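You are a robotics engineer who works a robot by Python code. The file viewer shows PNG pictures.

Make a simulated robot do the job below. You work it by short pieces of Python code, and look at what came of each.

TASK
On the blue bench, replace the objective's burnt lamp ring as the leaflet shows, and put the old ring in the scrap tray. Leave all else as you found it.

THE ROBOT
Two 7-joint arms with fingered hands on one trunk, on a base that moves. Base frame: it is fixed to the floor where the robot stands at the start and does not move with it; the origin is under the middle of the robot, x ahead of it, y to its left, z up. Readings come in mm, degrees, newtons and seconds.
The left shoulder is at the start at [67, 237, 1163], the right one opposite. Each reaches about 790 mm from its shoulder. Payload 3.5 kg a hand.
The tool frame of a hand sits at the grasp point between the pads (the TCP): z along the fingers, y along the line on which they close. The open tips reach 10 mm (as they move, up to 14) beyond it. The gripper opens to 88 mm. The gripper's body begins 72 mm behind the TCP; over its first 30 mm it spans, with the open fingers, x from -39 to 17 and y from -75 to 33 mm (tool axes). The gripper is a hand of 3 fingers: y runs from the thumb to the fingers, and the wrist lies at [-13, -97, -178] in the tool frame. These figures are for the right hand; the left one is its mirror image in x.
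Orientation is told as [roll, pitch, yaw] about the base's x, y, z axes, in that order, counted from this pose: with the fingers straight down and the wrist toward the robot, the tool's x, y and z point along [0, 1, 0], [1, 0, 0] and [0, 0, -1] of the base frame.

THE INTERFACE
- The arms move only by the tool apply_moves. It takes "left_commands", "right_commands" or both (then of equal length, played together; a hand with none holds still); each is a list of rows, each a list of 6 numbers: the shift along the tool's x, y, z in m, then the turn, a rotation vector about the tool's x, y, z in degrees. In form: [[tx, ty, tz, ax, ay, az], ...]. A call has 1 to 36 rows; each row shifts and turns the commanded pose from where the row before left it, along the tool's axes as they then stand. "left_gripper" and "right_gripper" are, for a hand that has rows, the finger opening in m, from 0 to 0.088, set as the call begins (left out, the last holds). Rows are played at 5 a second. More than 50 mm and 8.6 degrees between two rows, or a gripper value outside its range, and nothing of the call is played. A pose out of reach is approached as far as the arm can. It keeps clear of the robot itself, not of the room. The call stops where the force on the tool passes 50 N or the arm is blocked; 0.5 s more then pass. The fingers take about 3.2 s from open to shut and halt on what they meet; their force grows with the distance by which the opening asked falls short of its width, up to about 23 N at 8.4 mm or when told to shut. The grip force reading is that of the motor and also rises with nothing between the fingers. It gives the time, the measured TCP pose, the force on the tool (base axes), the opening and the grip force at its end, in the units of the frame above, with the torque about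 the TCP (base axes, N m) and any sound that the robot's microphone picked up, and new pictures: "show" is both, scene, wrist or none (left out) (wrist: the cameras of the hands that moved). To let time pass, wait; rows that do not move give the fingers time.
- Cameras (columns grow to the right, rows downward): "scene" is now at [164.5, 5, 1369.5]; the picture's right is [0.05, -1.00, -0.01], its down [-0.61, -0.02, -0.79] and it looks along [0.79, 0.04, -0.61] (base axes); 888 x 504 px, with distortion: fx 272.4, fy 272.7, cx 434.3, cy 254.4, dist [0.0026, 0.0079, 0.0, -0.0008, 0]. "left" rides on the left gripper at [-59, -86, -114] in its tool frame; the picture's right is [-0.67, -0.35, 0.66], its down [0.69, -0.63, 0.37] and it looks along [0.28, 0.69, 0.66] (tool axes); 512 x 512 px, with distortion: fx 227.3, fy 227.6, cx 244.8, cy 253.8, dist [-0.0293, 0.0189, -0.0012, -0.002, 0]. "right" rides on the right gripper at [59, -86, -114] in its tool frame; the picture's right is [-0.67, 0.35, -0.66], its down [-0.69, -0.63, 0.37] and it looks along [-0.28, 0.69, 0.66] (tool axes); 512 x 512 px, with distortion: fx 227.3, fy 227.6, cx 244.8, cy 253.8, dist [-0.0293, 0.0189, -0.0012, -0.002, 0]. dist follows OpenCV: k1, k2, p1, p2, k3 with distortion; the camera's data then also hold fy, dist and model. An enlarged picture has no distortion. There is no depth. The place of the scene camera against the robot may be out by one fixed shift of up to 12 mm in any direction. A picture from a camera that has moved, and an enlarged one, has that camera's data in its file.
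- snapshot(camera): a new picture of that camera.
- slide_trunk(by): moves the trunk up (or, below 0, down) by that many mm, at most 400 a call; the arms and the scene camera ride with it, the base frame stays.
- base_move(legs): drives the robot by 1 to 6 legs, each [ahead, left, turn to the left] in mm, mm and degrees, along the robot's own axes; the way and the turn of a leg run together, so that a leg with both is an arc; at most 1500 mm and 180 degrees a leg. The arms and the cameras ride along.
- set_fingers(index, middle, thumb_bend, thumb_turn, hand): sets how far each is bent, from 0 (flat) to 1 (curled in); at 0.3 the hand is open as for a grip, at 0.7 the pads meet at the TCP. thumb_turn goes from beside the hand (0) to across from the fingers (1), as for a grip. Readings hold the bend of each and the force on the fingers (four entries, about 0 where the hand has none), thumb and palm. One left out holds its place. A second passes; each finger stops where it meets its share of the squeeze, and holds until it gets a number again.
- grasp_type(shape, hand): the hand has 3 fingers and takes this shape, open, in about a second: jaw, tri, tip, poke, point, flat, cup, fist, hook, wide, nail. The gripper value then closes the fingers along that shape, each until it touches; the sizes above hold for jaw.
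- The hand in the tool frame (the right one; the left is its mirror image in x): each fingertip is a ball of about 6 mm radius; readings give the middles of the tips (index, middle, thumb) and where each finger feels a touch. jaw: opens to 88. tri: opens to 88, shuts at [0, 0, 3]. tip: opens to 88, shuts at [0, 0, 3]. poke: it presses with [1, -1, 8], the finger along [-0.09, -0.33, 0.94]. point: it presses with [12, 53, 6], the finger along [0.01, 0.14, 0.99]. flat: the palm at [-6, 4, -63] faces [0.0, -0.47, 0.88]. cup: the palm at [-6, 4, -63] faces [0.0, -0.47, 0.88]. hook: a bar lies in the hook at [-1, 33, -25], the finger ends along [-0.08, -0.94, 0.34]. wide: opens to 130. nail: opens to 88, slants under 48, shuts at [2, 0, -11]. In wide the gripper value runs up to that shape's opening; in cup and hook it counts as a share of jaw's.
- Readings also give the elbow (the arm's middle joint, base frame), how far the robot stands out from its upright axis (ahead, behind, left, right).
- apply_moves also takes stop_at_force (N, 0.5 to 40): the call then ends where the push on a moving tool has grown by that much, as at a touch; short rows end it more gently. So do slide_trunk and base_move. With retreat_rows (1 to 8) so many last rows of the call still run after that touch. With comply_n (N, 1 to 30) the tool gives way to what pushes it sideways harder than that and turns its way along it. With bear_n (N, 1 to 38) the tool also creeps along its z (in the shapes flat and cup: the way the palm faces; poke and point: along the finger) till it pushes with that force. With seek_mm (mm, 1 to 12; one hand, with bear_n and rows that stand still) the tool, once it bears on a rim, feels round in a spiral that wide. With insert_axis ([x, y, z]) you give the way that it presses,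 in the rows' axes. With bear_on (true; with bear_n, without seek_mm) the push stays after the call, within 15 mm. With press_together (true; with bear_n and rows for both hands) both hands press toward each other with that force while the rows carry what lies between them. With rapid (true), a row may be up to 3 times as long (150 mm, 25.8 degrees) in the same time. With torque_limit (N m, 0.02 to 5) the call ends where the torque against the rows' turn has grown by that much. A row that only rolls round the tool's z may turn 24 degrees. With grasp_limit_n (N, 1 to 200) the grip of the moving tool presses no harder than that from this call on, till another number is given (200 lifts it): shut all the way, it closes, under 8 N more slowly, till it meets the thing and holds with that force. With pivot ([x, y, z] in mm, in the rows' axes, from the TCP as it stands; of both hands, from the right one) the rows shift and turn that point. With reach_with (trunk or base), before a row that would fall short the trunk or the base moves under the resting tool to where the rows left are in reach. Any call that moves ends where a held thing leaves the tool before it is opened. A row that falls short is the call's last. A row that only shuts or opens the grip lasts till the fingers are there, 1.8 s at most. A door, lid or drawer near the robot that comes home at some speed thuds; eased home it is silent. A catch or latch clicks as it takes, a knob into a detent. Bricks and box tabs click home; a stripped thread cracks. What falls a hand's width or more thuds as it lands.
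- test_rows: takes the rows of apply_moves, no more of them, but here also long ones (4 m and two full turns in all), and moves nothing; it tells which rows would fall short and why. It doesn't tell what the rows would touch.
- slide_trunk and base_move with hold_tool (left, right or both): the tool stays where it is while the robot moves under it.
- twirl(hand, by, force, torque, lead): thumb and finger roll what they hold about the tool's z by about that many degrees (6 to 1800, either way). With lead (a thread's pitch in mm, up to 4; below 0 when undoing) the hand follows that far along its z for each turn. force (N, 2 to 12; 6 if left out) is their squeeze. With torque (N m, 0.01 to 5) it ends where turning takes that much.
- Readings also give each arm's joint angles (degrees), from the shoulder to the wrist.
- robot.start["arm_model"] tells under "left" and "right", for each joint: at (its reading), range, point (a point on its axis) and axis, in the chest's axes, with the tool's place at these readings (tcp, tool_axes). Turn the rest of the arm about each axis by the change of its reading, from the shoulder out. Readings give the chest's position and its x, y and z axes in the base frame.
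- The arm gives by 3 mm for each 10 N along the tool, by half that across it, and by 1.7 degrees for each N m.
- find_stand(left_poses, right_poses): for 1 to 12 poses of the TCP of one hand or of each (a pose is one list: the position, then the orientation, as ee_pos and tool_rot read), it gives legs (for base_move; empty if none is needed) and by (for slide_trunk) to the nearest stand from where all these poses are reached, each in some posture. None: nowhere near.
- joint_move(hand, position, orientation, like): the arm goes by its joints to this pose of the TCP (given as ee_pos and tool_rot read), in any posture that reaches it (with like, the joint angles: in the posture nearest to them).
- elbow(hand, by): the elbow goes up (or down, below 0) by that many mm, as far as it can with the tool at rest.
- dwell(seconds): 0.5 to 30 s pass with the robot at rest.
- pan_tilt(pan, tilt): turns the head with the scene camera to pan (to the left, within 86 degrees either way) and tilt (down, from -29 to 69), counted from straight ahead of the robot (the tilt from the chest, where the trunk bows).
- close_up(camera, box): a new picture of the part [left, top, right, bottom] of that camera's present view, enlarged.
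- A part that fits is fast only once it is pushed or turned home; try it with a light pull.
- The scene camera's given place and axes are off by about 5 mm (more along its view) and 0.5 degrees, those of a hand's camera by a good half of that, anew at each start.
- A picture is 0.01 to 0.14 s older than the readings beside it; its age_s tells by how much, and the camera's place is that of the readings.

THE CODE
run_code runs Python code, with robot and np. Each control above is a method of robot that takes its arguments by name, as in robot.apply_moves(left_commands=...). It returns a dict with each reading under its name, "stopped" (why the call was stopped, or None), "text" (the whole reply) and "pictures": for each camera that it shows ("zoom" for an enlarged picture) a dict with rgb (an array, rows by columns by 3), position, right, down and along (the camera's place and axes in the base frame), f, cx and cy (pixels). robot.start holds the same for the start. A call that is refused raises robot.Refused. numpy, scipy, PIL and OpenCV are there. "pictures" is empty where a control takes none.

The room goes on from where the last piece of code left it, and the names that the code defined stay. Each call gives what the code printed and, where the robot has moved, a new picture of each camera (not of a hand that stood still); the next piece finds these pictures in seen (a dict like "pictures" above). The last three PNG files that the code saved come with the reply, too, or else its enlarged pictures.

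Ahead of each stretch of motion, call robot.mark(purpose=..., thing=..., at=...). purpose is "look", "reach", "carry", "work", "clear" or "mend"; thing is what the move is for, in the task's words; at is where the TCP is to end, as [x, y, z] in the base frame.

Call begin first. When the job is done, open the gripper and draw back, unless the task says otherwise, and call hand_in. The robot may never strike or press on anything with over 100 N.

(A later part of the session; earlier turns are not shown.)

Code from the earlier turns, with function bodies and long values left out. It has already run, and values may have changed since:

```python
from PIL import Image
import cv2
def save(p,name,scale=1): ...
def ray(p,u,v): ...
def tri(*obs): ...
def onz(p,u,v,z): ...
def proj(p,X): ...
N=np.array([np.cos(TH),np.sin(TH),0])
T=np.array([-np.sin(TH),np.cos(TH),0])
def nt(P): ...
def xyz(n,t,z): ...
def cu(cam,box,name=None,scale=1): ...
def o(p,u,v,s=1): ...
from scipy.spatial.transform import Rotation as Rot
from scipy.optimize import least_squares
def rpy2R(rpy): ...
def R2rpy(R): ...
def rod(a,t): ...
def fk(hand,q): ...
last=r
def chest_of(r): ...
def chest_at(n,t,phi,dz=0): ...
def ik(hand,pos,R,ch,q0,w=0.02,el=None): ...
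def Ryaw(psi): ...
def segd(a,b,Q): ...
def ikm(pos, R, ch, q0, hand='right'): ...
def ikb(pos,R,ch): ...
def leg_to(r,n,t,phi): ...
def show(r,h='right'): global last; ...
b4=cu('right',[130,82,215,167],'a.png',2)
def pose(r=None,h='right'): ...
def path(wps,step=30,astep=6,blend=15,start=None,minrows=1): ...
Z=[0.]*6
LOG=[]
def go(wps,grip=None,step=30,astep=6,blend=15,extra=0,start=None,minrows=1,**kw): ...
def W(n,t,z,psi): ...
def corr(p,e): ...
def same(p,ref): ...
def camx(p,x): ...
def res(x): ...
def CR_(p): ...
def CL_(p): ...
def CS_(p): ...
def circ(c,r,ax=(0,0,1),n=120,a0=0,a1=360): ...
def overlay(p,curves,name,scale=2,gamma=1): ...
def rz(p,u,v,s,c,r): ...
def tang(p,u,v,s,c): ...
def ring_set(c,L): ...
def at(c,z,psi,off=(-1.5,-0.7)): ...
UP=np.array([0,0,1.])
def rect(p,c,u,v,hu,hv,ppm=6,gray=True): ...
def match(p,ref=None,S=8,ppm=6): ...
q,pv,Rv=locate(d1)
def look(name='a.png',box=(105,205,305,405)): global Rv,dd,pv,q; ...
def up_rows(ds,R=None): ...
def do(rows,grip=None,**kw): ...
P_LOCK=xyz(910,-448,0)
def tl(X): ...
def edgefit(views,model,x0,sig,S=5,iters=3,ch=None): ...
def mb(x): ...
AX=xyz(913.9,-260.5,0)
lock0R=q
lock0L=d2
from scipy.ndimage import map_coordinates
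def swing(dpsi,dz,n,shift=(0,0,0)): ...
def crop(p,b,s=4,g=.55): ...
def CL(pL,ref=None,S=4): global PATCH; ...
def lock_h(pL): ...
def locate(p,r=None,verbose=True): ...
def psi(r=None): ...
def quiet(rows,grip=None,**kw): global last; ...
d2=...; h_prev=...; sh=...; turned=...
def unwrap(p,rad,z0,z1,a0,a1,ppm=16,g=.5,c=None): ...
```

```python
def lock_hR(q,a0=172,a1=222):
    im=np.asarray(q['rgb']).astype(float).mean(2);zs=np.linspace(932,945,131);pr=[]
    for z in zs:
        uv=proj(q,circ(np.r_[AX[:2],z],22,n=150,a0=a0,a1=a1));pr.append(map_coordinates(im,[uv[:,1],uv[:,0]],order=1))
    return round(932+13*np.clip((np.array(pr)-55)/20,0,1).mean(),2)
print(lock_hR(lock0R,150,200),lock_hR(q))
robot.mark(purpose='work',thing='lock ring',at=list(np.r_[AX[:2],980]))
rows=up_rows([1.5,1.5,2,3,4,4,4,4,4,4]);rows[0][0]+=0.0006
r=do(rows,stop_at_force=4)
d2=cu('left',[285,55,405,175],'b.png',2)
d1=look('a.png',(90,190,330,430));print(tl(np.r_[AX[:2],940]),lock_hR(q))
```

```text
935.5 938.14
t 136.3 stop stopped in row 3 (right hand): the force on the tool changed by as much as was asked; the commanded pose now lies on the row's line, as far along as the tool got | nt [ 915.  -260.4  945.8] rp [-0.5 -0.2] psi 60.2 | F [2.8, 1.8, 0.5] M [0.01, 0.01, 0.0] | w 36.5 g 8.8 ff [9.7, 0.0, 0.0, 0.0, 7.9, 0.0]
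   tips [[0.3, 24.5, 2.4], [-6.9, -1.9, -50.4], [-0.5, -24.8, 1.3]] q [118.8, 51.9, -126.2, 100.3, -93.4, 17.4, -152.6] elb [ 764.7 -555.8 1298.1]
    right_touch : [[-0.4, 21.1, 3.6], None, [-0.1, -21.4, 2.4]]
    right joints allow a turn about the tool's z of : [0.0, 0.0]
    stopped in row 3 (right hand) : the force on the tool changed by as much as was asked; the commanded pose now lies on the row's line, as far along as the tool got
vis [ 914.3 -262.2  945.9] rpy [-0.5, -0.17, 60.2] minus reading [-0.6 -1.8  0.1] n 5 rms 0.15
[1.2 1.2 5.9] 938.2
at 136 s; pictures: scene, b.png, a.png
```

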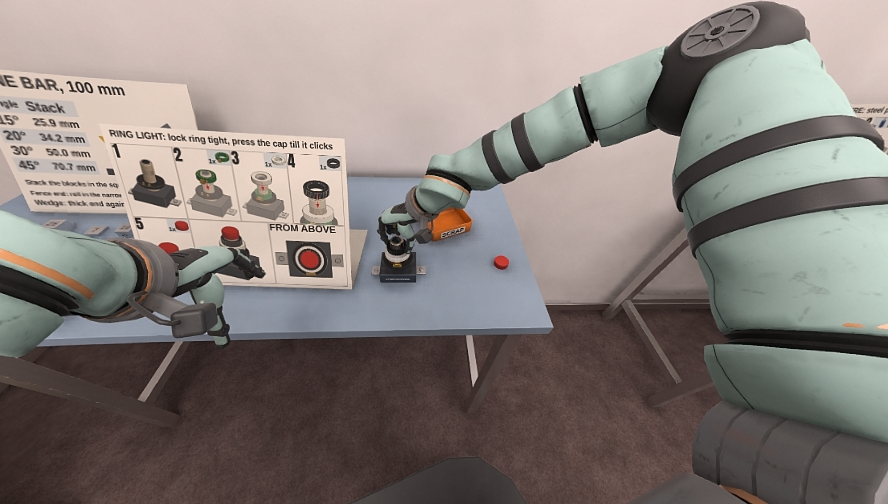

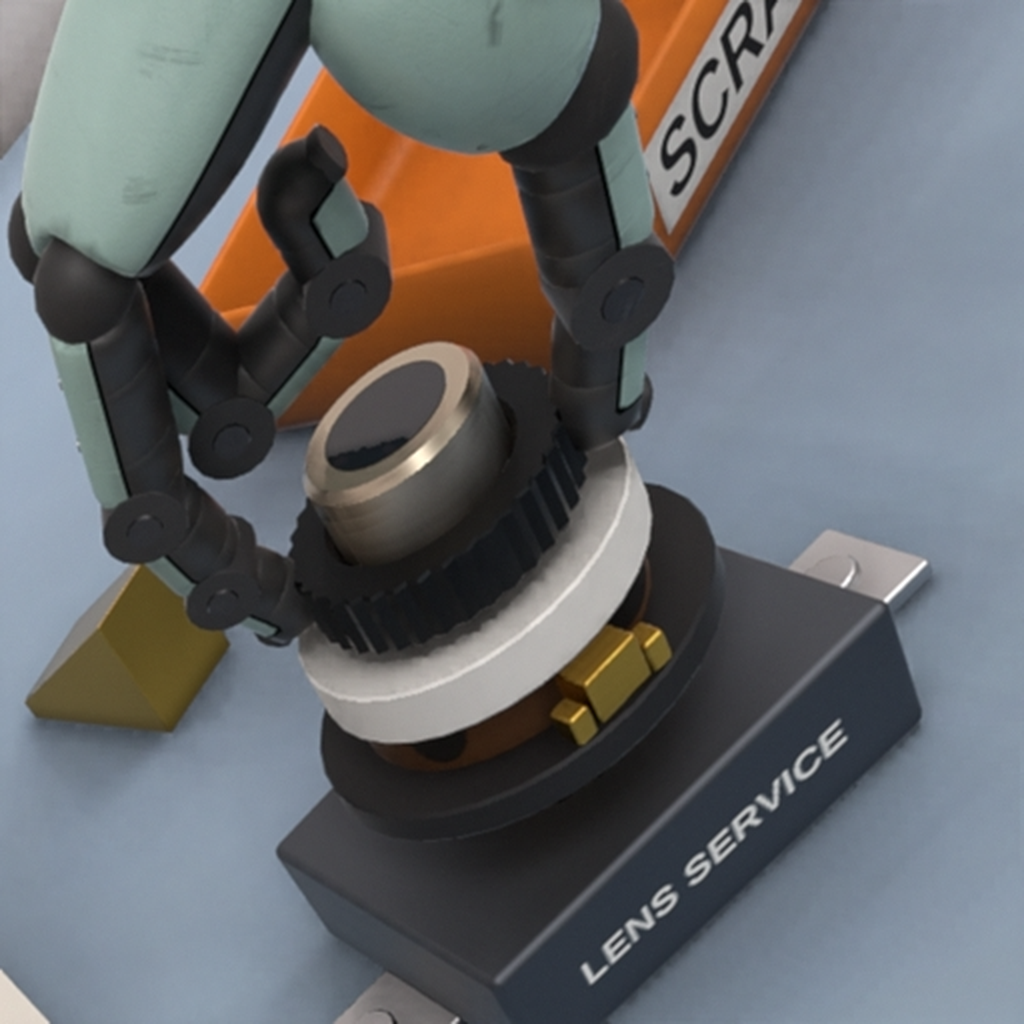

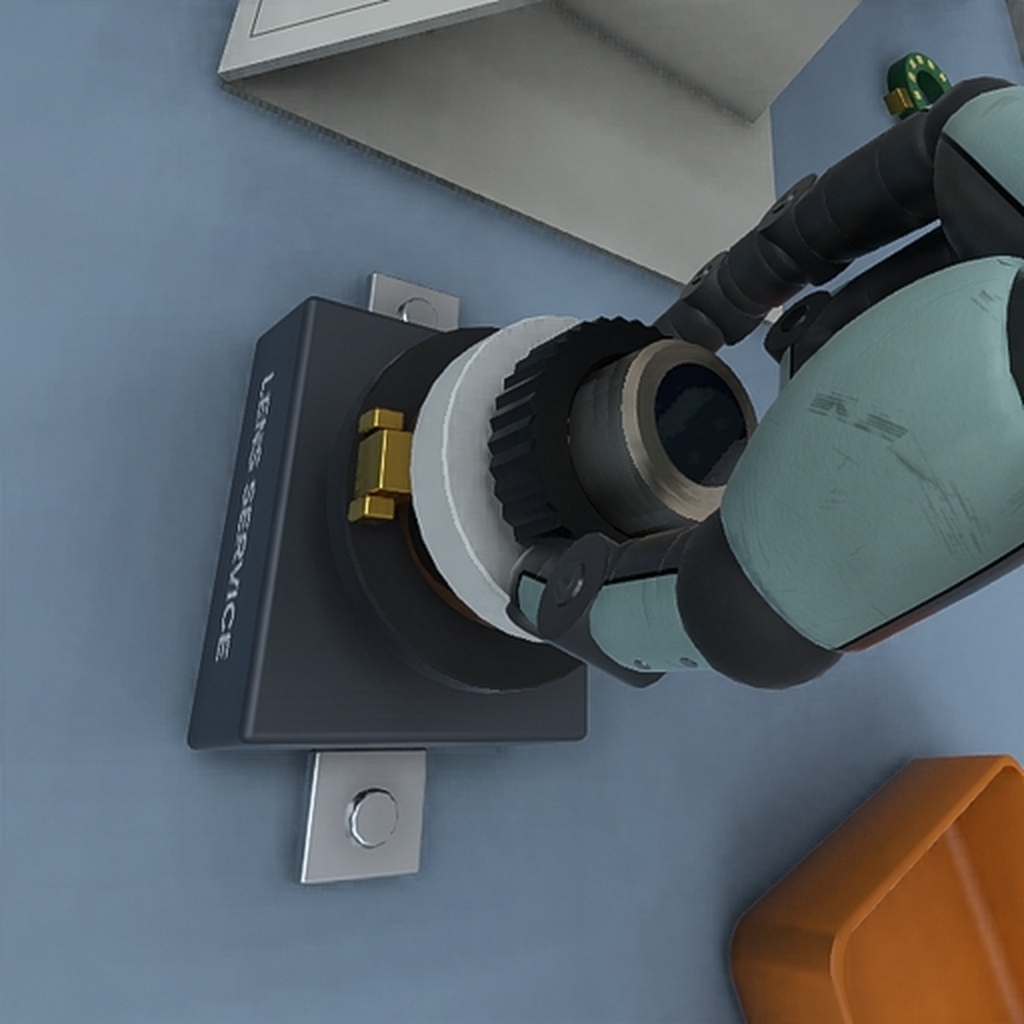

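```python
print(robot.test_rows(right_commands=swing(-42-psi(),0,6)+swing(157,2,13))['text'])
h_prev=938.2;sh=np.array([0,0,1.2])+0.5*N+0.5*T
robot.mark(purpose='work',thing='lock ring',at=list(np.r_[AX[:2],949]))
r=quiet([Z],grip=53)
r=quiet(swing(-42-psi(),0,6,sh))
r=quiet([Z],grip=0)
r=quiet(swing(157,2.0,13),torque_limit=0.6);turned+=157;print(r['right_joint angles'])
d2=cu('left',[285,55,405,175],'b.png',2)
d1=look('a.png',(90,190,330,430));print(tl(np.r_[AX[:2],940]),lock_hR(q,225,275))
```

```text
right hand would fall short: row 15, 16, 17, 18, 19 (row 15: joint 7 at its end (1 is at the shoulder); short by 1.0 mm and 3.0 degrees; another posture of the arm reaches the last pose; with reach_with the robot looks for a place from which the rows are in reach)
right fingertips at the last pose, as now bent (base frame): [[933.0, 19.0, 944.0], [956.0, 3.0, 997.0], [966.0, -19.0, 945.0]]
 t 137.8  [ 913.9 -260.6  945. ] psi 60.4 F [0.66, 0.32, -0.75] Mz 0.02 ff [0.0, 0.0, 0.0, 0.1, 0.0, 0.0]  
 t 139.5  [ 912.5 -259.1  947.7] psi -42.5 F [0.2, -0.2, 0.2] Mz 0.0 ff [0.1, 0.1, 0.1, 0.0, 0.0, 0.0]  
 t 142.0  [ 913.7 -259.5  946.2] psi -42.3 F [-0.69, -0.39, 0.06] Mz -0.04 ff [3.9, 0.1, 0.0, 0.0, 5.6, 0.0] [[0.7, 23.8, 2.4], None, [1.1, -19.4, 2.5]] 
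 t 145.8  [ 914.7 -262.3  946.4] psi 114.4 F [2.6, -3.0, 0.2] Mz -0.02 ff [5.7, 0.0, 0.0, 0.1, 9.8, 0.0] [[-0.5, 22.7, 3.7], None, [0.4, -19.8, 2.5]] 
[119.7, 37.9, -141.1, 73.1, -151.0, -58.7, -88.9]
vis [ 914.7 -264.4  947.6] rpy [-0.29, 0.52, 114.4] minus reading [-0.1 -2.   1.2] n 2 rms 0.09
[-0.9  3.9  7.6] 939.46
at 146 s; pictures: scene, right, b.png, a.png
```

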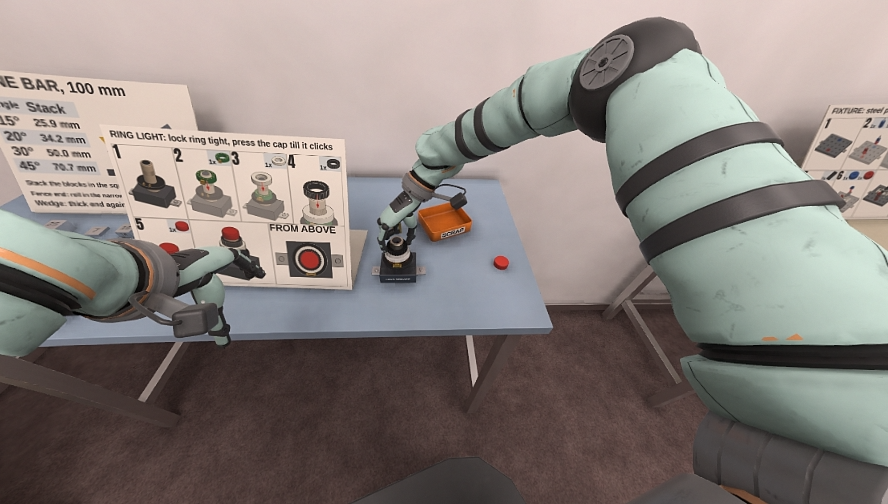

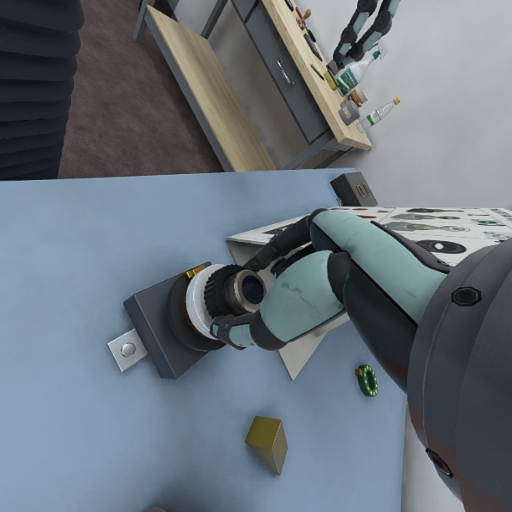

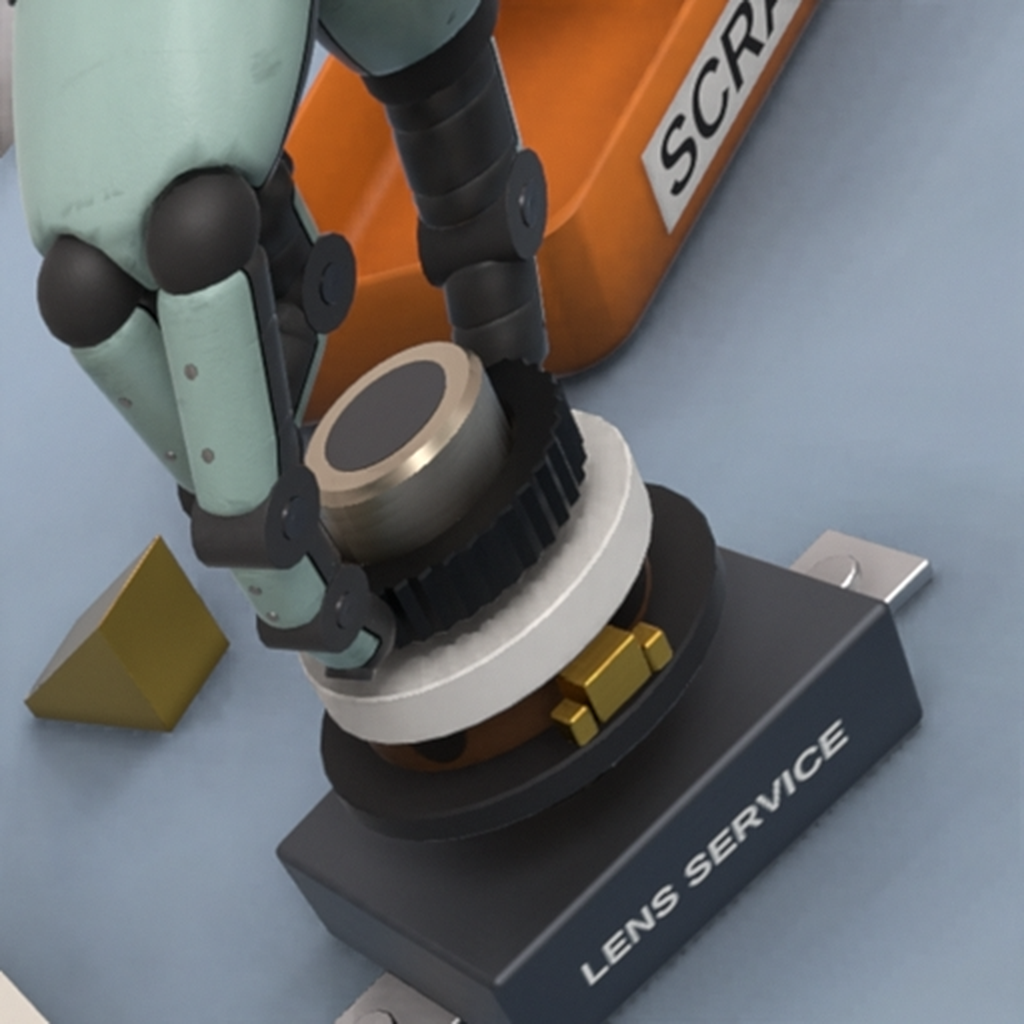

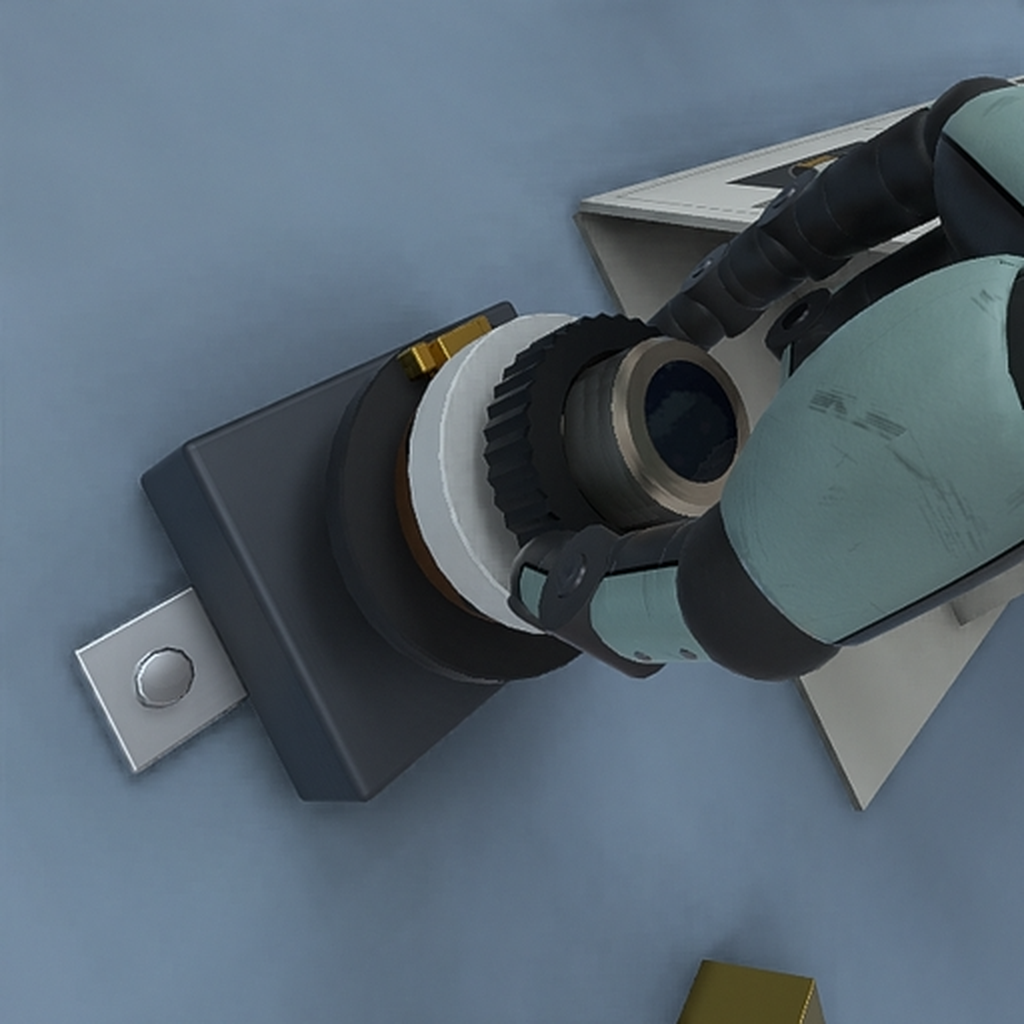

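```python
import io,contextlib
def lock_rel(q):
    az=np.degrees(np.arctan2((q['position']-AX)@T,(q['position']-AX)@N))
    with contextlib.redirect_stdout(io.StringIO()):
        x=edgefit([(q,[(0,az-50,az+40),(1,az-100,az+40)])],lambda x:[(xyz(x[0],x[1],960.47),13.9,UP),(xyz(x[0],x[1],962.48),9.49,UP)],[913.74,-260.44],[2,2],S=3)
    c=xyz(x[0],x[1],0)
    im=np.asarray(q['rgb']).astype(float).mean(2);zs=np.linspace(933,949,161);pr=[]
    for z in zs:
        uv=proj(q,circ(np.r_[c[:2],z],22,n=150,a0=az-35,a1=az+15));pr.append(map_coordinates(im,[uv[:,1],uv[:,0]],order=1))
    return round(933+16*np.clip((np.array(pr)-55)/20,0,1).mean(),2),x.round(1)
print(lock_rel(lock0R),lock_rel(q))
g1=cu('right',[325,338,410,423],'a.png',2);g1=corr(CR_(g1),locate.e)
def topview(p,c,h=40,ppm=10):
    return np.clip(rect(p,c,-T,-N,h,h,ppm,False),0,255).astype(np.uint8)
Image.fromarray(np.hstack([topview(g1,xyz(1175,-15,871)),topview(CR_(b4),xyz(1175,-15,871))])).save('b.png')
Image.fromarray(np.hstack([unwrap(CL(lock0L),22,928,956,150,210),unwrap(CL(d2),22,928,956,150,210)])).save('c.png')
```

```text
(np.float64(936.03), array([ 913.5, -260.6])) (np.float64(938.7), array([ 914., -260.]))
at 146 s; pictures: a.png, b.png, c.png
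```

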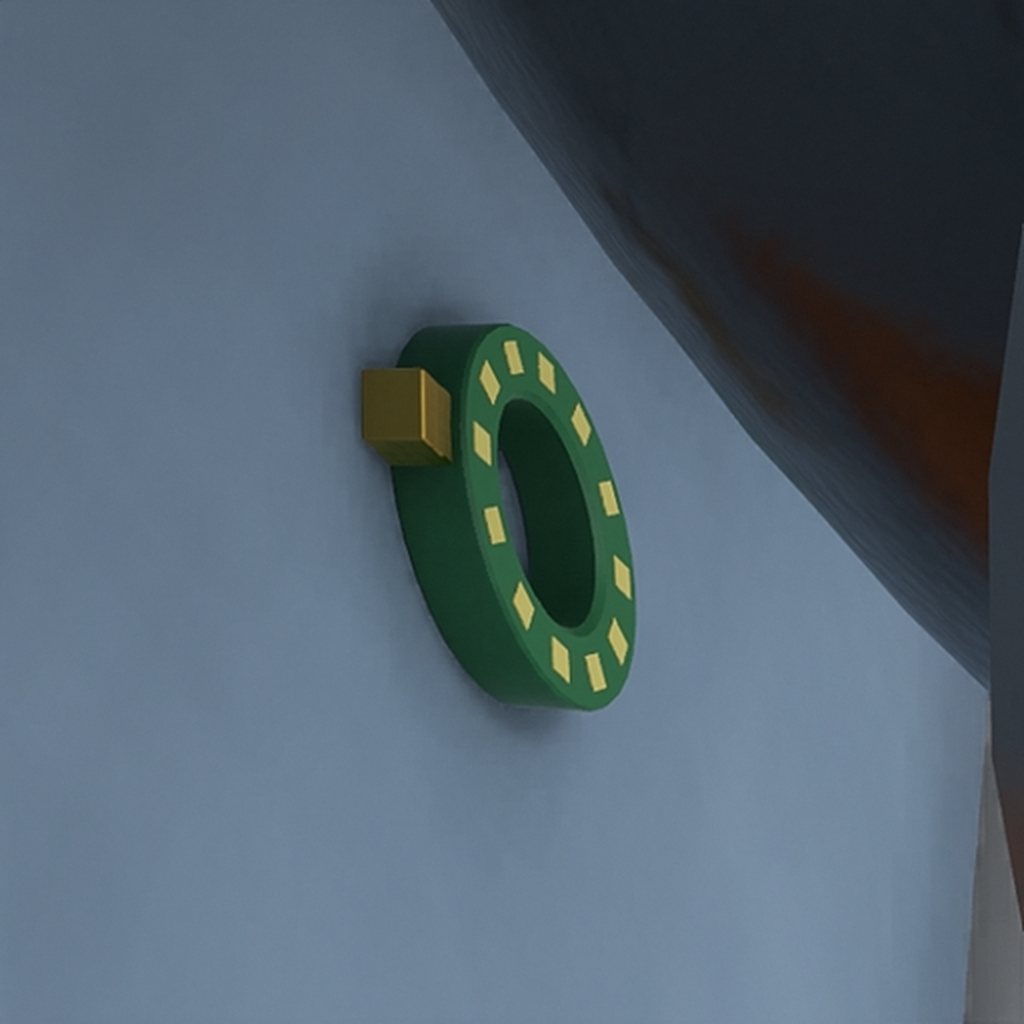

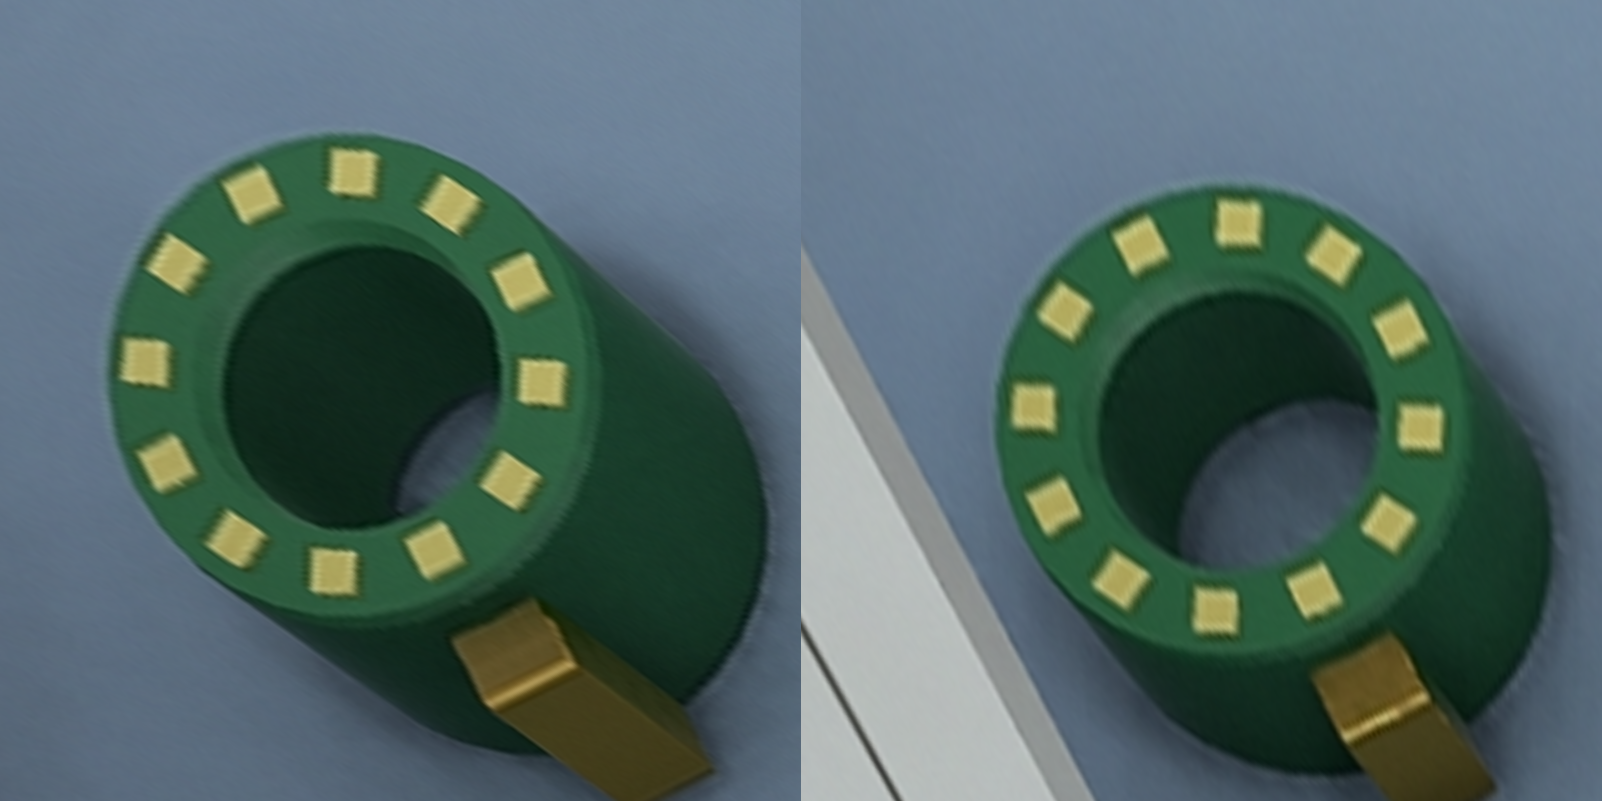

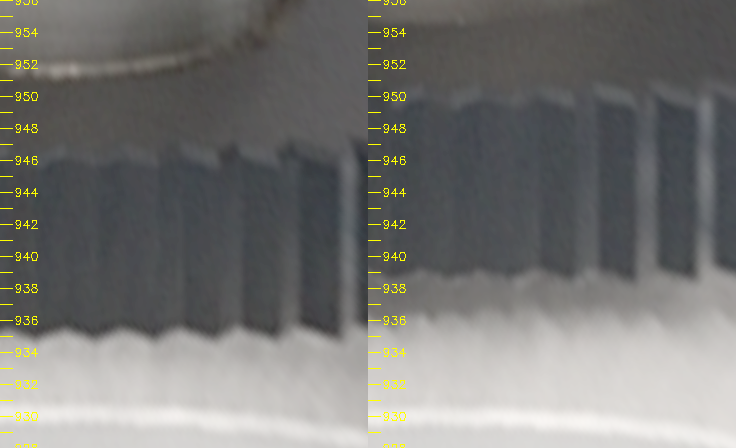

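```python
def lock_L(pL):
    """rise of the lock ring from the left camera: the knurl's lower edge"""
    p=CL(pL);im=np.log(np.asarray(p['rgb']).astype(float).mean(2)+5);zs=np.arange(932,950,.05);pr=[]
    for z in zs:
        uv=proj(p,circ(np.r_[AX[:2],z],22,n=120,a0=150,a1=182));pr.append(map_coordinates(im,[uv[:,1],uv[:,0]],order=1).mean())
    pr=np.array(pr);dark=np.percentile(pr,15);i=np.argmax(pr<dark+0.35)
    return round(zs[i],2)
H0=lock_L(lock0L);h_prev=lock_L(d2)-H0;print(H0,h_prev)
def stroke_undo(sh):
    global turned,d2
    quiet([Z],grip=53)
    quiet(swing(-42-psi(),0,int(np.ceil((psi()+42)/21))+1,sh))
    quiet([Z],grip=0)
    rows=swing(157,2.2,13);a=157
    if 'every row' not in robot.test_rows(right_commands=rows)['text']: rows=swing(102,2.05,9);a=102
    r=quiet(rows,torque_limit=0.6);turned+=a
    d2=cu('left',[285,55,405,175],'b.png',2);h=lock_L(d2)-H0;print('turned',turned,'h',round(h,2),r['right_joint angles'])
    return r,h,a
sh=np.array([0,0,-0.8])
for k in range(3):
    r,h,a=stroke_undo(sh)
    if r['stopped'] or abs(h-h_prev-a/360)>0.45: break
    h_prev=h;sh=np.array([0,0,-1.6])
d1=look('a.png',(90,190,330,430));print(tl(np.r_[AX[:2],940]))
```

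```text
935.5 3.5499999999999545
 t 148.0  [ 914.2 -262.2  946.4] psi 114.7 F [0.45, -0.18, -0.53] Mz 0.01 ff [0.1, 0.1, 0.0, 0.0, 0.0, 0.0]  
 t 150.4  [ 912.7 -260.8  947.8] psi -41.9 F [0.7, 0.7, -0.4] Mz 0.0 ff [0.0, 0.1, 0.0, 0.0, 0.0, 0.0]  
 t 152.3  [ 912.9 -260.7  947.7] psi -42.0 F [-0.09, -0.41, -0.14] Mz 0.0 ff [8.2, 0.0, 0.0, 0.1, 7.7, 0.1] [[1.1, 22.7, 3.7], None, [1.4, -20.1, 1.4]] 
 t 156.0  [ 915.  -260.9  949. ] psi 115.0 F [1.0, -2.0, 0.2] Mz 0.0 ff [6.6, 0.0, 0.1, 0.0, 9.0, 0.0] [[-1.0, 21.8, 2.4], None, [-0.5, -21.4, 2.3]] 
turned 1493 h 4.65 [119.7, 37.8, -141.1, 73.0, -150.8, -59.0, -89.3]
vis [ 915.2 -262.1  948.7] rpy [-0.59, 0.42, 115.0] minus reading [ 0.2 -1.2 -0.3] n 1 rms 0.01
[0.6 2.1 8.7]
at 156 s; pictures: scene, b.png, a.png
```

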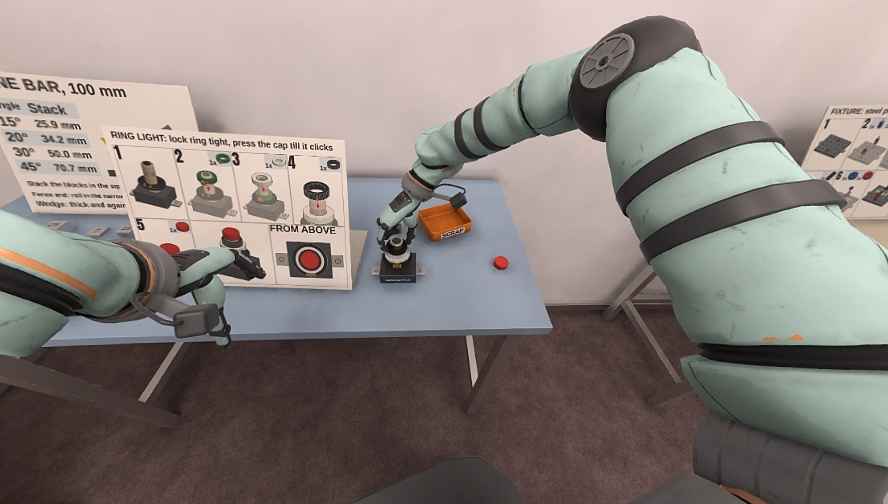

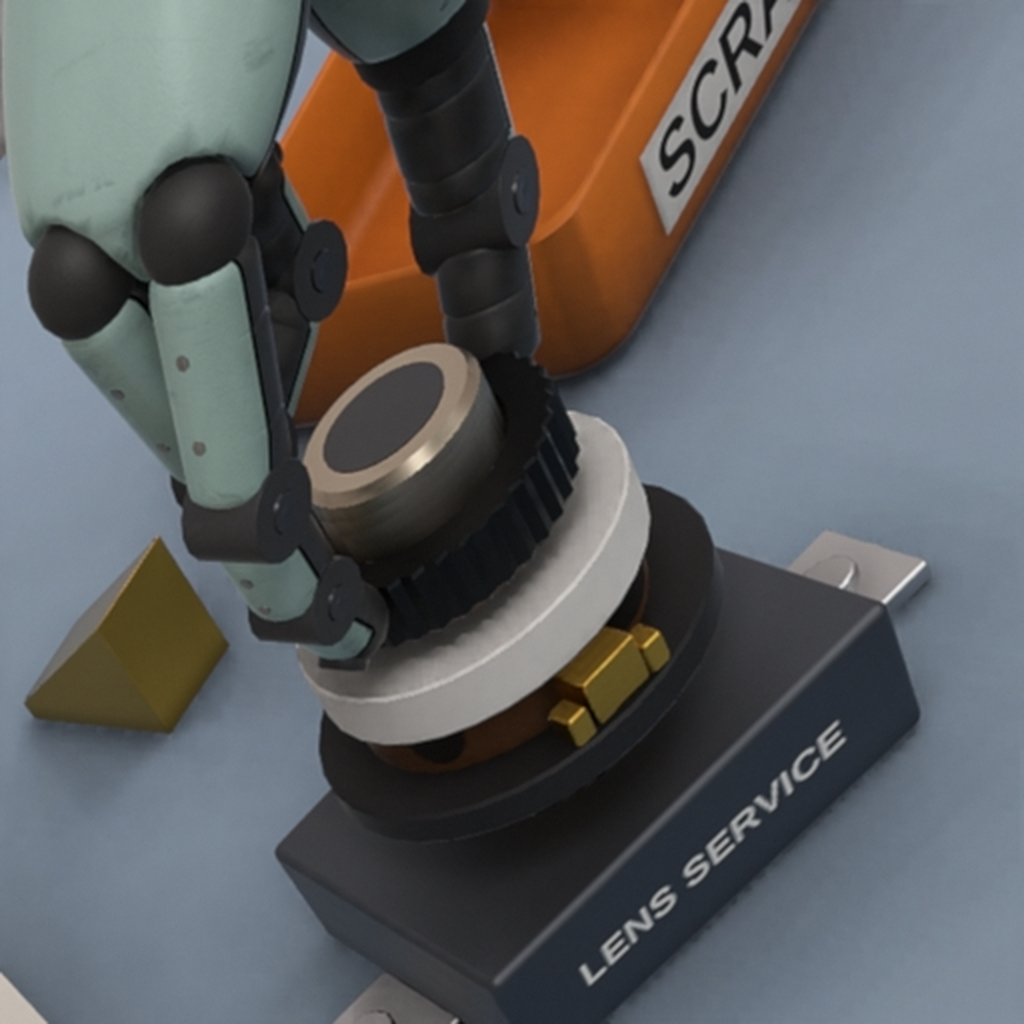

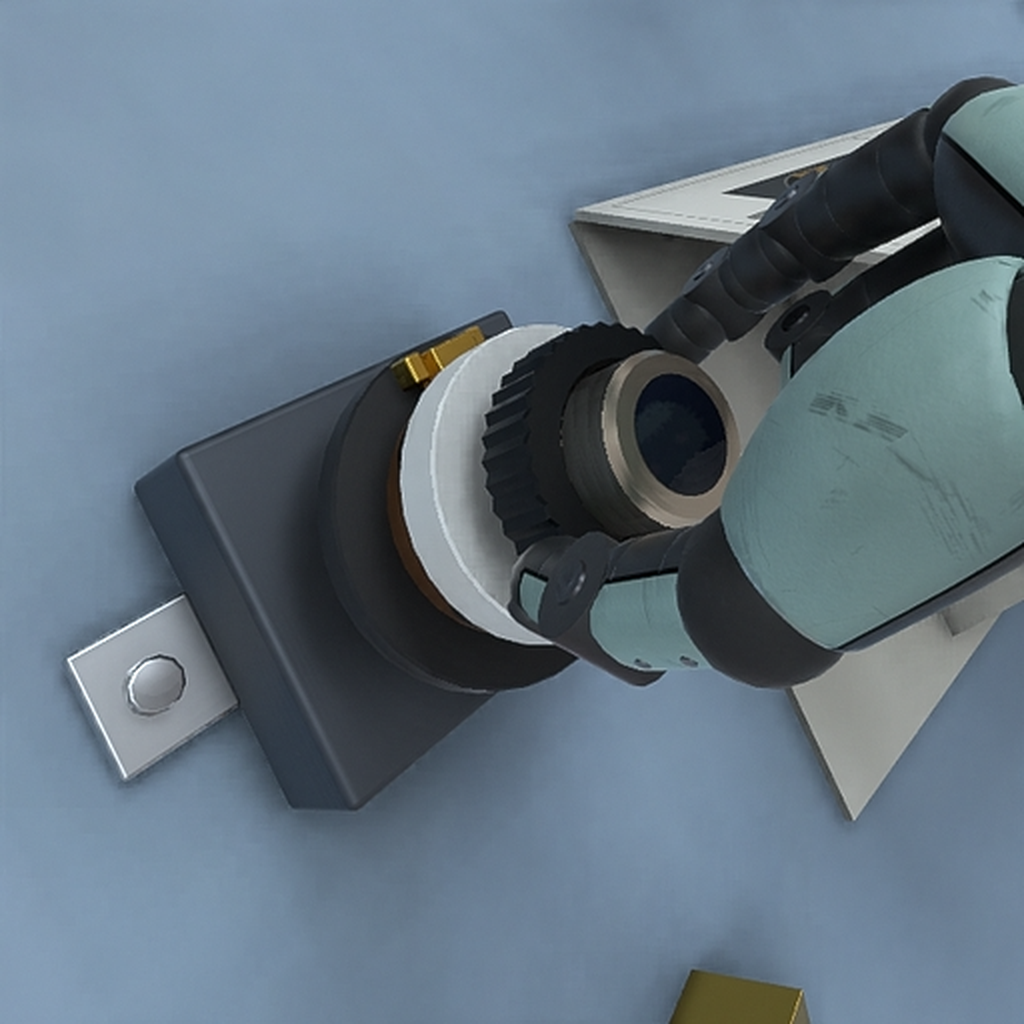

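```python
robot.mark(purpose='carry',thing='lock ring',at=list(at(P_LOCK,871,35,(0,0))[0]))
rows=up_rows([1.5,1.5,2,3,4,4,4,4,4,4]);rows[0][1]-=0.0007
r=do(rows,stop_at_force=4)
d2=cu('left',[275,45,405,175],'b.png',2)
d1=look('a.png',(90,190,330,430))
```

```text
t 158.4 stop None | nt [ 914.2 -259.9  982.5] rp [-0.4  0.3] psi 114.9 | F [-0.9, -0.9, 0.2] M [-0.02, -0.02, 0.0] | w 40.1 g 3.7 ff [3.7, 0.0, 0.1, 0.0, 3.6, 0.0]
   tips [[0.4, 27.1, 2.9], [-7.3, -2.6, -46.8], [0.9, -23.0, 2.5]] q [123.6, 39.1, -141.4, 73.9, -150.6, -61.6, -85.9] elb [ 763.1 -491.6 1310. ]
    right_touch : [[-1.1, 23.7, 2.8], None, [1.1, -20.4, 2.3]]
    right joints allow a turn about the tool's z of : [50.0, -80.0]
vis [ 906.3 -269.9 1033.4] rpy [-0.32, 0.3, 114.75] minus reading [ -7.9 -10.   50.9] n 2 rms 5.37
at 158 s; pictures: scene, right, b.png, a.png
```

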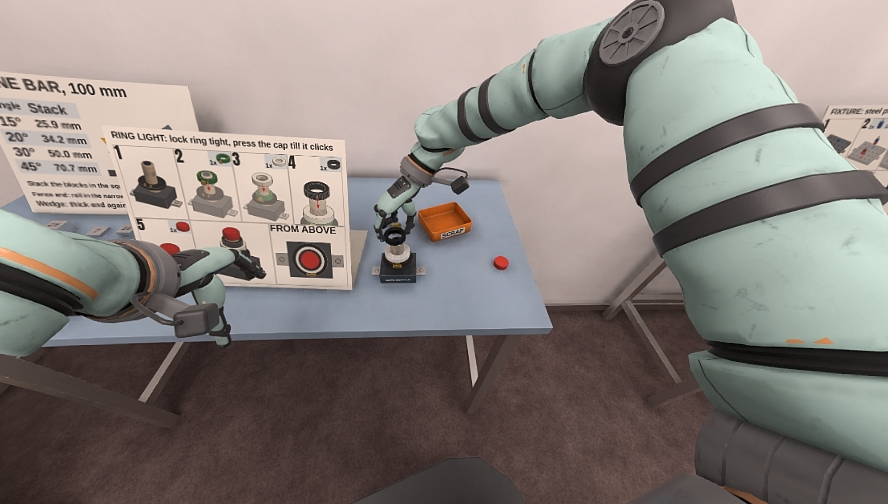

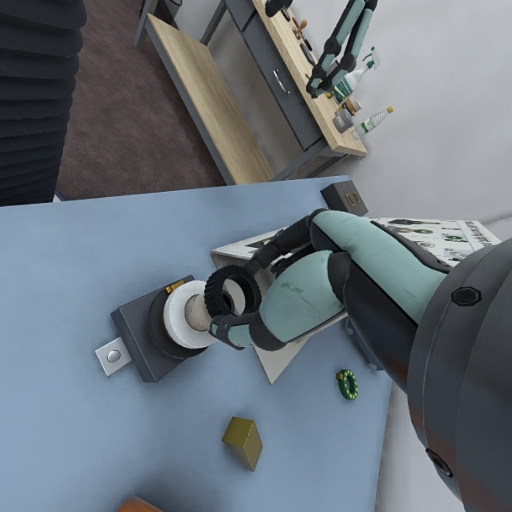

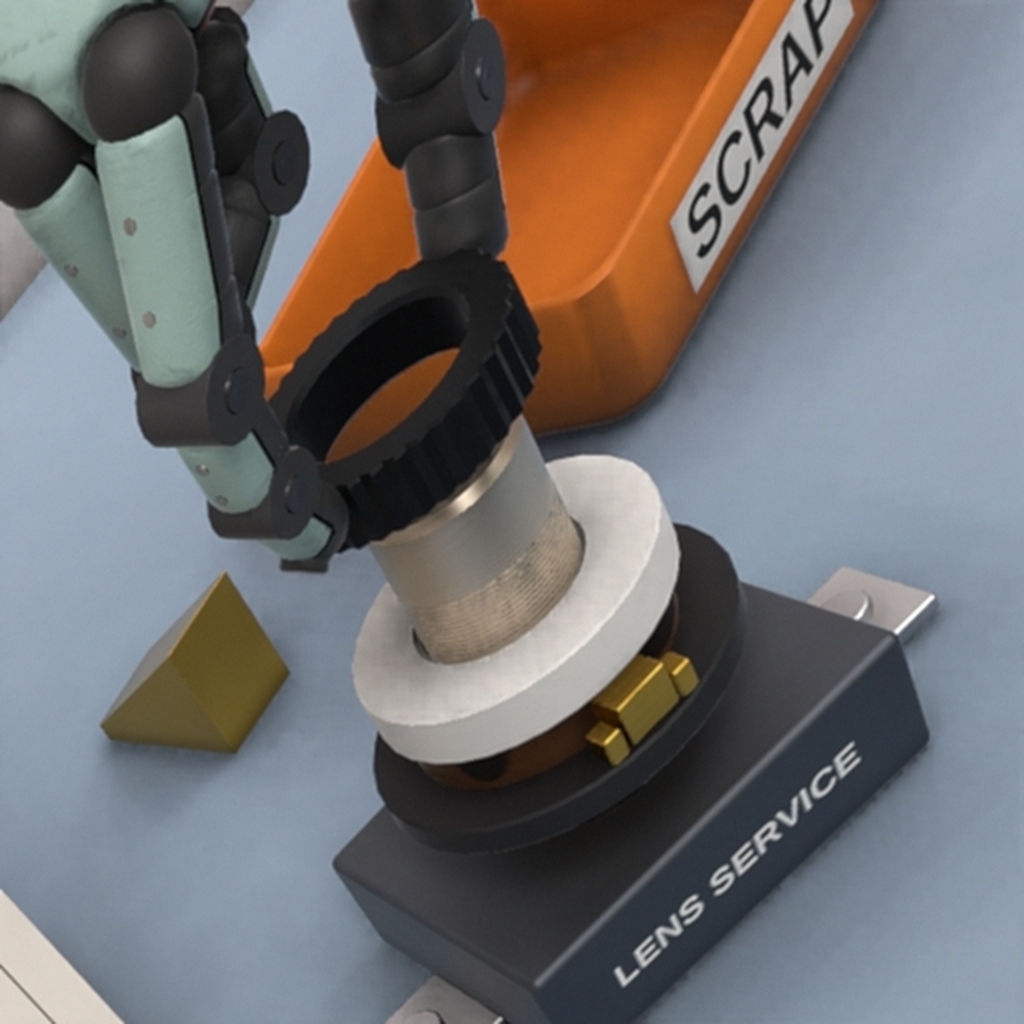

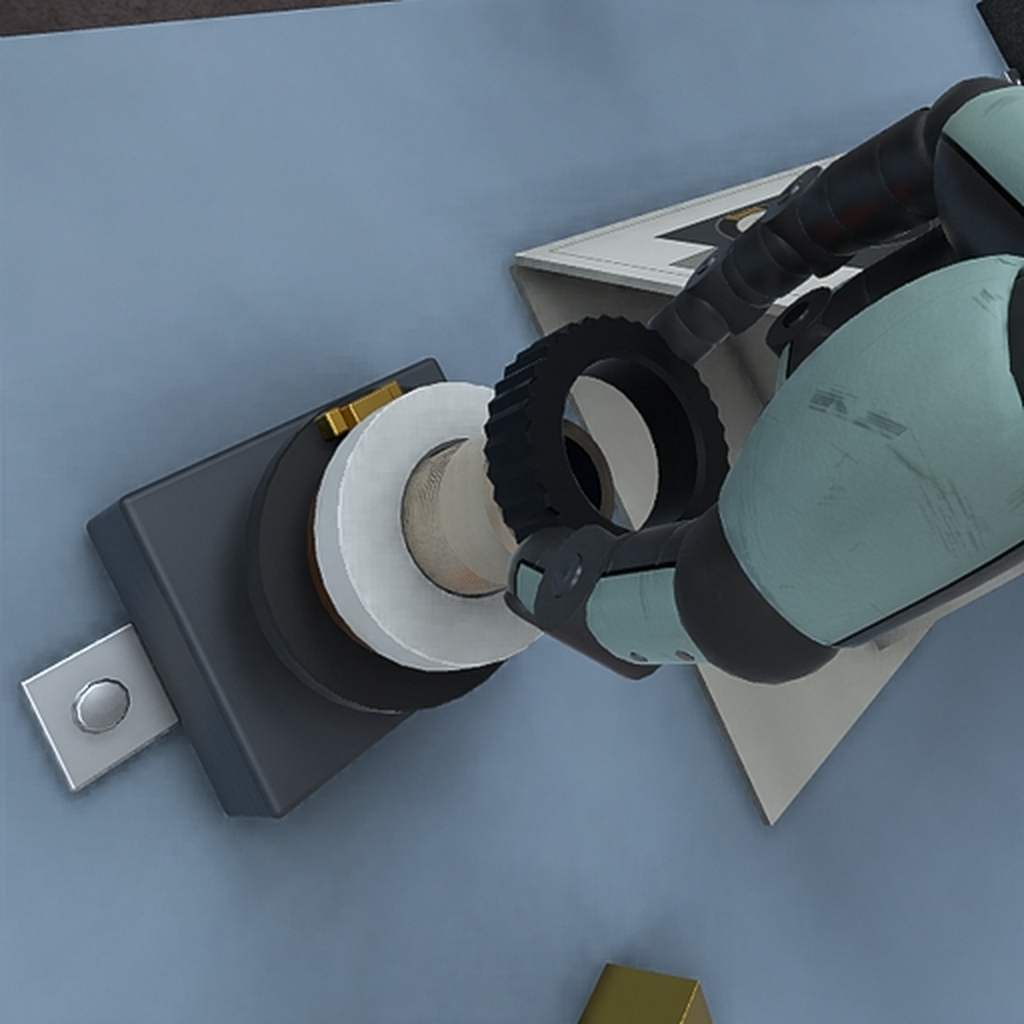

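```python
wp=[at(xyz(914,-335,0),988,75,(0,0)),at(P_LOCK,935,40,(0,0)),at(P_LOCK,879,35,(0,0))]
t_=robot.test_rows(right_commands=path(wp,astep=7))['text'];print(t_)
if 'every row' in t_:
    r=go(wp,blend=22,astep=7)
    r=do(up_rows([-2]*4+[-1.5]*5),stop_at_force=2)
    d1=cu('right',(150,215,310,375),'a.png',2);d3=cu('scene',[400,220,548,304],'b.png',1.5)
```

```text
right hand would fall short: row 7, 8, 9, 10, 11 (row 7: joint 3, 5 at its end (1 is at the shoulder); short by 8.0 mm and 4.0 degrees; another posture of the arm reaches the last pose; with reach_with the robot looks for a place from which the rows are in reach)
right fingertips at the last pose, as now bent (base frame): [[1015.0, -161.0, 875.0], [1002.0, -188.0, 925.0], [982.0, -200.0, 876.0]]
at 158 s; pictures: scene
```

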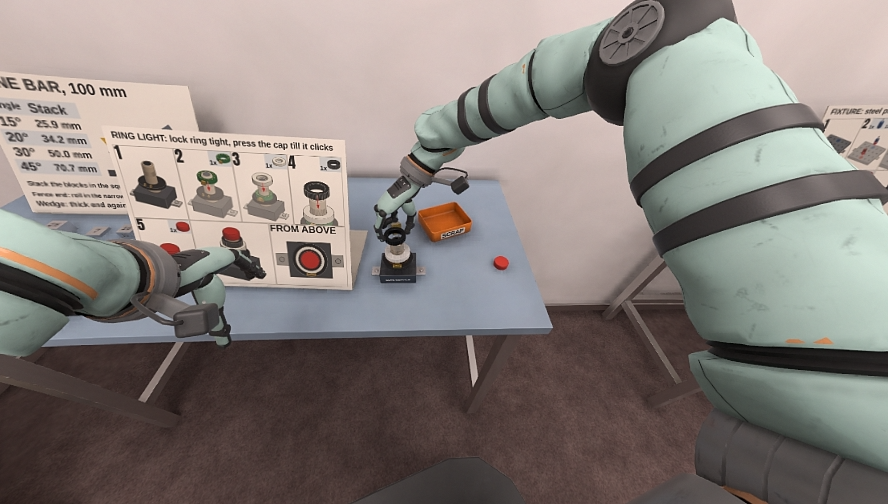

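```python
cands={
'a':[at(xyz(914,-320,0),982,55,(0,0)),at(P_LOCK,925,35,(0,0)),at(P_LOCK,879,35,(0,0))],
'b':[at(xyz(914,-300,0),982,60,(0,0)),at(xyz(914,-345,0),975,40,(0,0)),at(P_LOCK,915,35,(0,0)),at(P_LOCK,879,35,(0,0))],
'c':[at(xyz(925,-335,0),980,100,(0,0)),at(xyz(925,-400,0),920,55,(0,0)),at(P_LOCK,905,35,(0,0)),at(P_LOCK,879,35,(0,0))],
'd':[at(xyz(930,-290,0),982,55,(0,0)),at(xyz(920,-345,0),975,38,(0,0)),at(P_LOCK,915,35,(0,0)),at(P_LOCK,879,35,(0,0))],
}
for k,wp in cands.items():
    rows=path(wp,astep=7,blend=20);print(k,len(rows),robot.test_rows(right_commands=rows)['text'].split('\n')[0])
```

```text
a 17 right hand would fall short: row 8, 9, 10, 11, 13 (row 8: joint 3, 5 at its end (1 is at the shoulder); short by 3.0 mm and 3.0 degrees; another posture of the arm reaches the last pose; with reach_with the robot looks for a place from which the rows are in reach)
b 18 right hand would fall short: row 9, 10, 11, 12 (row 9: joint 3, 5 at its end (1 is at the shoulder); short by 9.0 mm and 7.0 degrees; another posture of the arm reaches the last pose; with reach_with the robot looks for a place from which the rows are in reach)
c 15 right hand would fall short: row 8, 10, 12 (row 8: joint 3, 5 at its end (1 is at the shoulder); short by 6.0 mm and 4.0 degrees; another posture of the arm reaches the last pose; with reach_with the robot looks for a place from which the rows are in reach)
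d 19 right hand would fall short: row 10, 11, 12, 13 (row 10: joint 3, 5 at its end (1 is at the shoulder); short by 6.0 mm and 4.0 degrees; another posture of the arm reaches the last pose; with reach_with the robot looks for a place from which the rows are in reach)
at 158 s; pictures: scene
```

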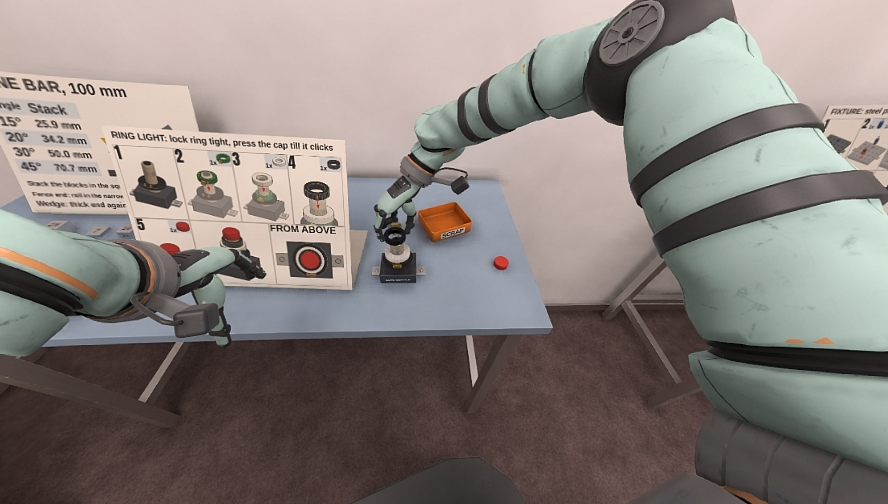

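```python
def lean(w,rx,ry): return (w[0],w[1]@Rot.from_rotvec([rx,ry,0],degrees=True).as_matrix())
good=None
for rx,ry in [(5,0),(-5,0),(0,5),(0,-5),(8,0),(-8,0),(6,6),(-6,6),(6,-6),(-6,-6)]:
    wp=[lean(cands['a'][0],rx,ry)]+cands['a'][1:]
    t_=robot.test_rows(right_commands=path(wp,astep=7,blend=20))['text'].split('\n')[0];print(rx,ry,t_[:150])
    if 'every row' in t_: good=wp;break
if good:
    r=go(good,blend=20,astep=7)
    if not r['stopped'] and np.linalg.norm(pose()[0]-good[-1][0])<6:
        r=do(up_rows([-2]*4+[-1.5]*5),stop_at_force=2)
    d1=cu('right',(150,215,310,375),'a.png',2);d3=cu('scene',[400,220,548,304],'b.png',1.5)
```

```text
5 0 right hand would fall short: row 7, 8, 9, 10, 11 (row 7: joint 3, 5 at its end (1 is at the shoulder); short by 4.0 mm and 3.0 degrees; another postur
-5 0 every row is in reach
t 162.8 stop None | nt [ 910.2 -448.5  878.1] rp [ 0.1 -0.1] psi 35.1 | F [0.6, 0.0, -0.7] M [-0.02, 0.02, 0.01] | w 40.1 g 4.2 ff [3.8, 0.1, 0.0, 0.0, 3.7, 0.0]
   tips [[0.4, 27.1, 2.9], [-7.3, -2.6, -46.8], [0.5, -23.8, 2.2]] q [102.9, 79.2, -124.6, 115.5, -147.7, 28.7, -111.4] elb [ 727.7 -702.1 1246.2]
    right_touch : [[0.2, 23.5, 3.1], None, [1.4, -19.6, 1.5]]
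    right joints allow a turn about the tool's z of : [360.0, -20.0]
t 164.3 stop stopped in row 5 (right hand): the force on the tool changed by as much as was asked; the commanded pose now lies on the row's line, as far along as the tool got | nt [ 910.5 -448.9  873. ] rp [ 0.1 -0.1] psi 35.1 | F [-0.1, 0.0, 1.2] M [0.0, 0.02, 0.01] | w 40.1 g 5.2 ff [4.3, 0.0, 0.0, 0.0, 4.4, 0.0]
   tips [[0.4, 27.1, 2.9], [-7.3, -2.6, -46.8], [1.3, -24.1, 2.3]] q [99.2, 79.7, -120.8, 115.3, -147.7, 29.8, -113.4] elb [ 729.8 -708.6 1240.3]
    right_touch : [[-0.3, 24.0, 3.6], None, [1.0, -18.9, 1.0]]
    right joints allow a turn about the tool's z of : [360.0, -20.0]
    stopped in row 5 (right hand) : the force on the tool changed by as much as was asked; the commanded pose now lies on the row's line, as far along as the tool got
at 164 s; pictures: scene, right, a.png, b.png
```

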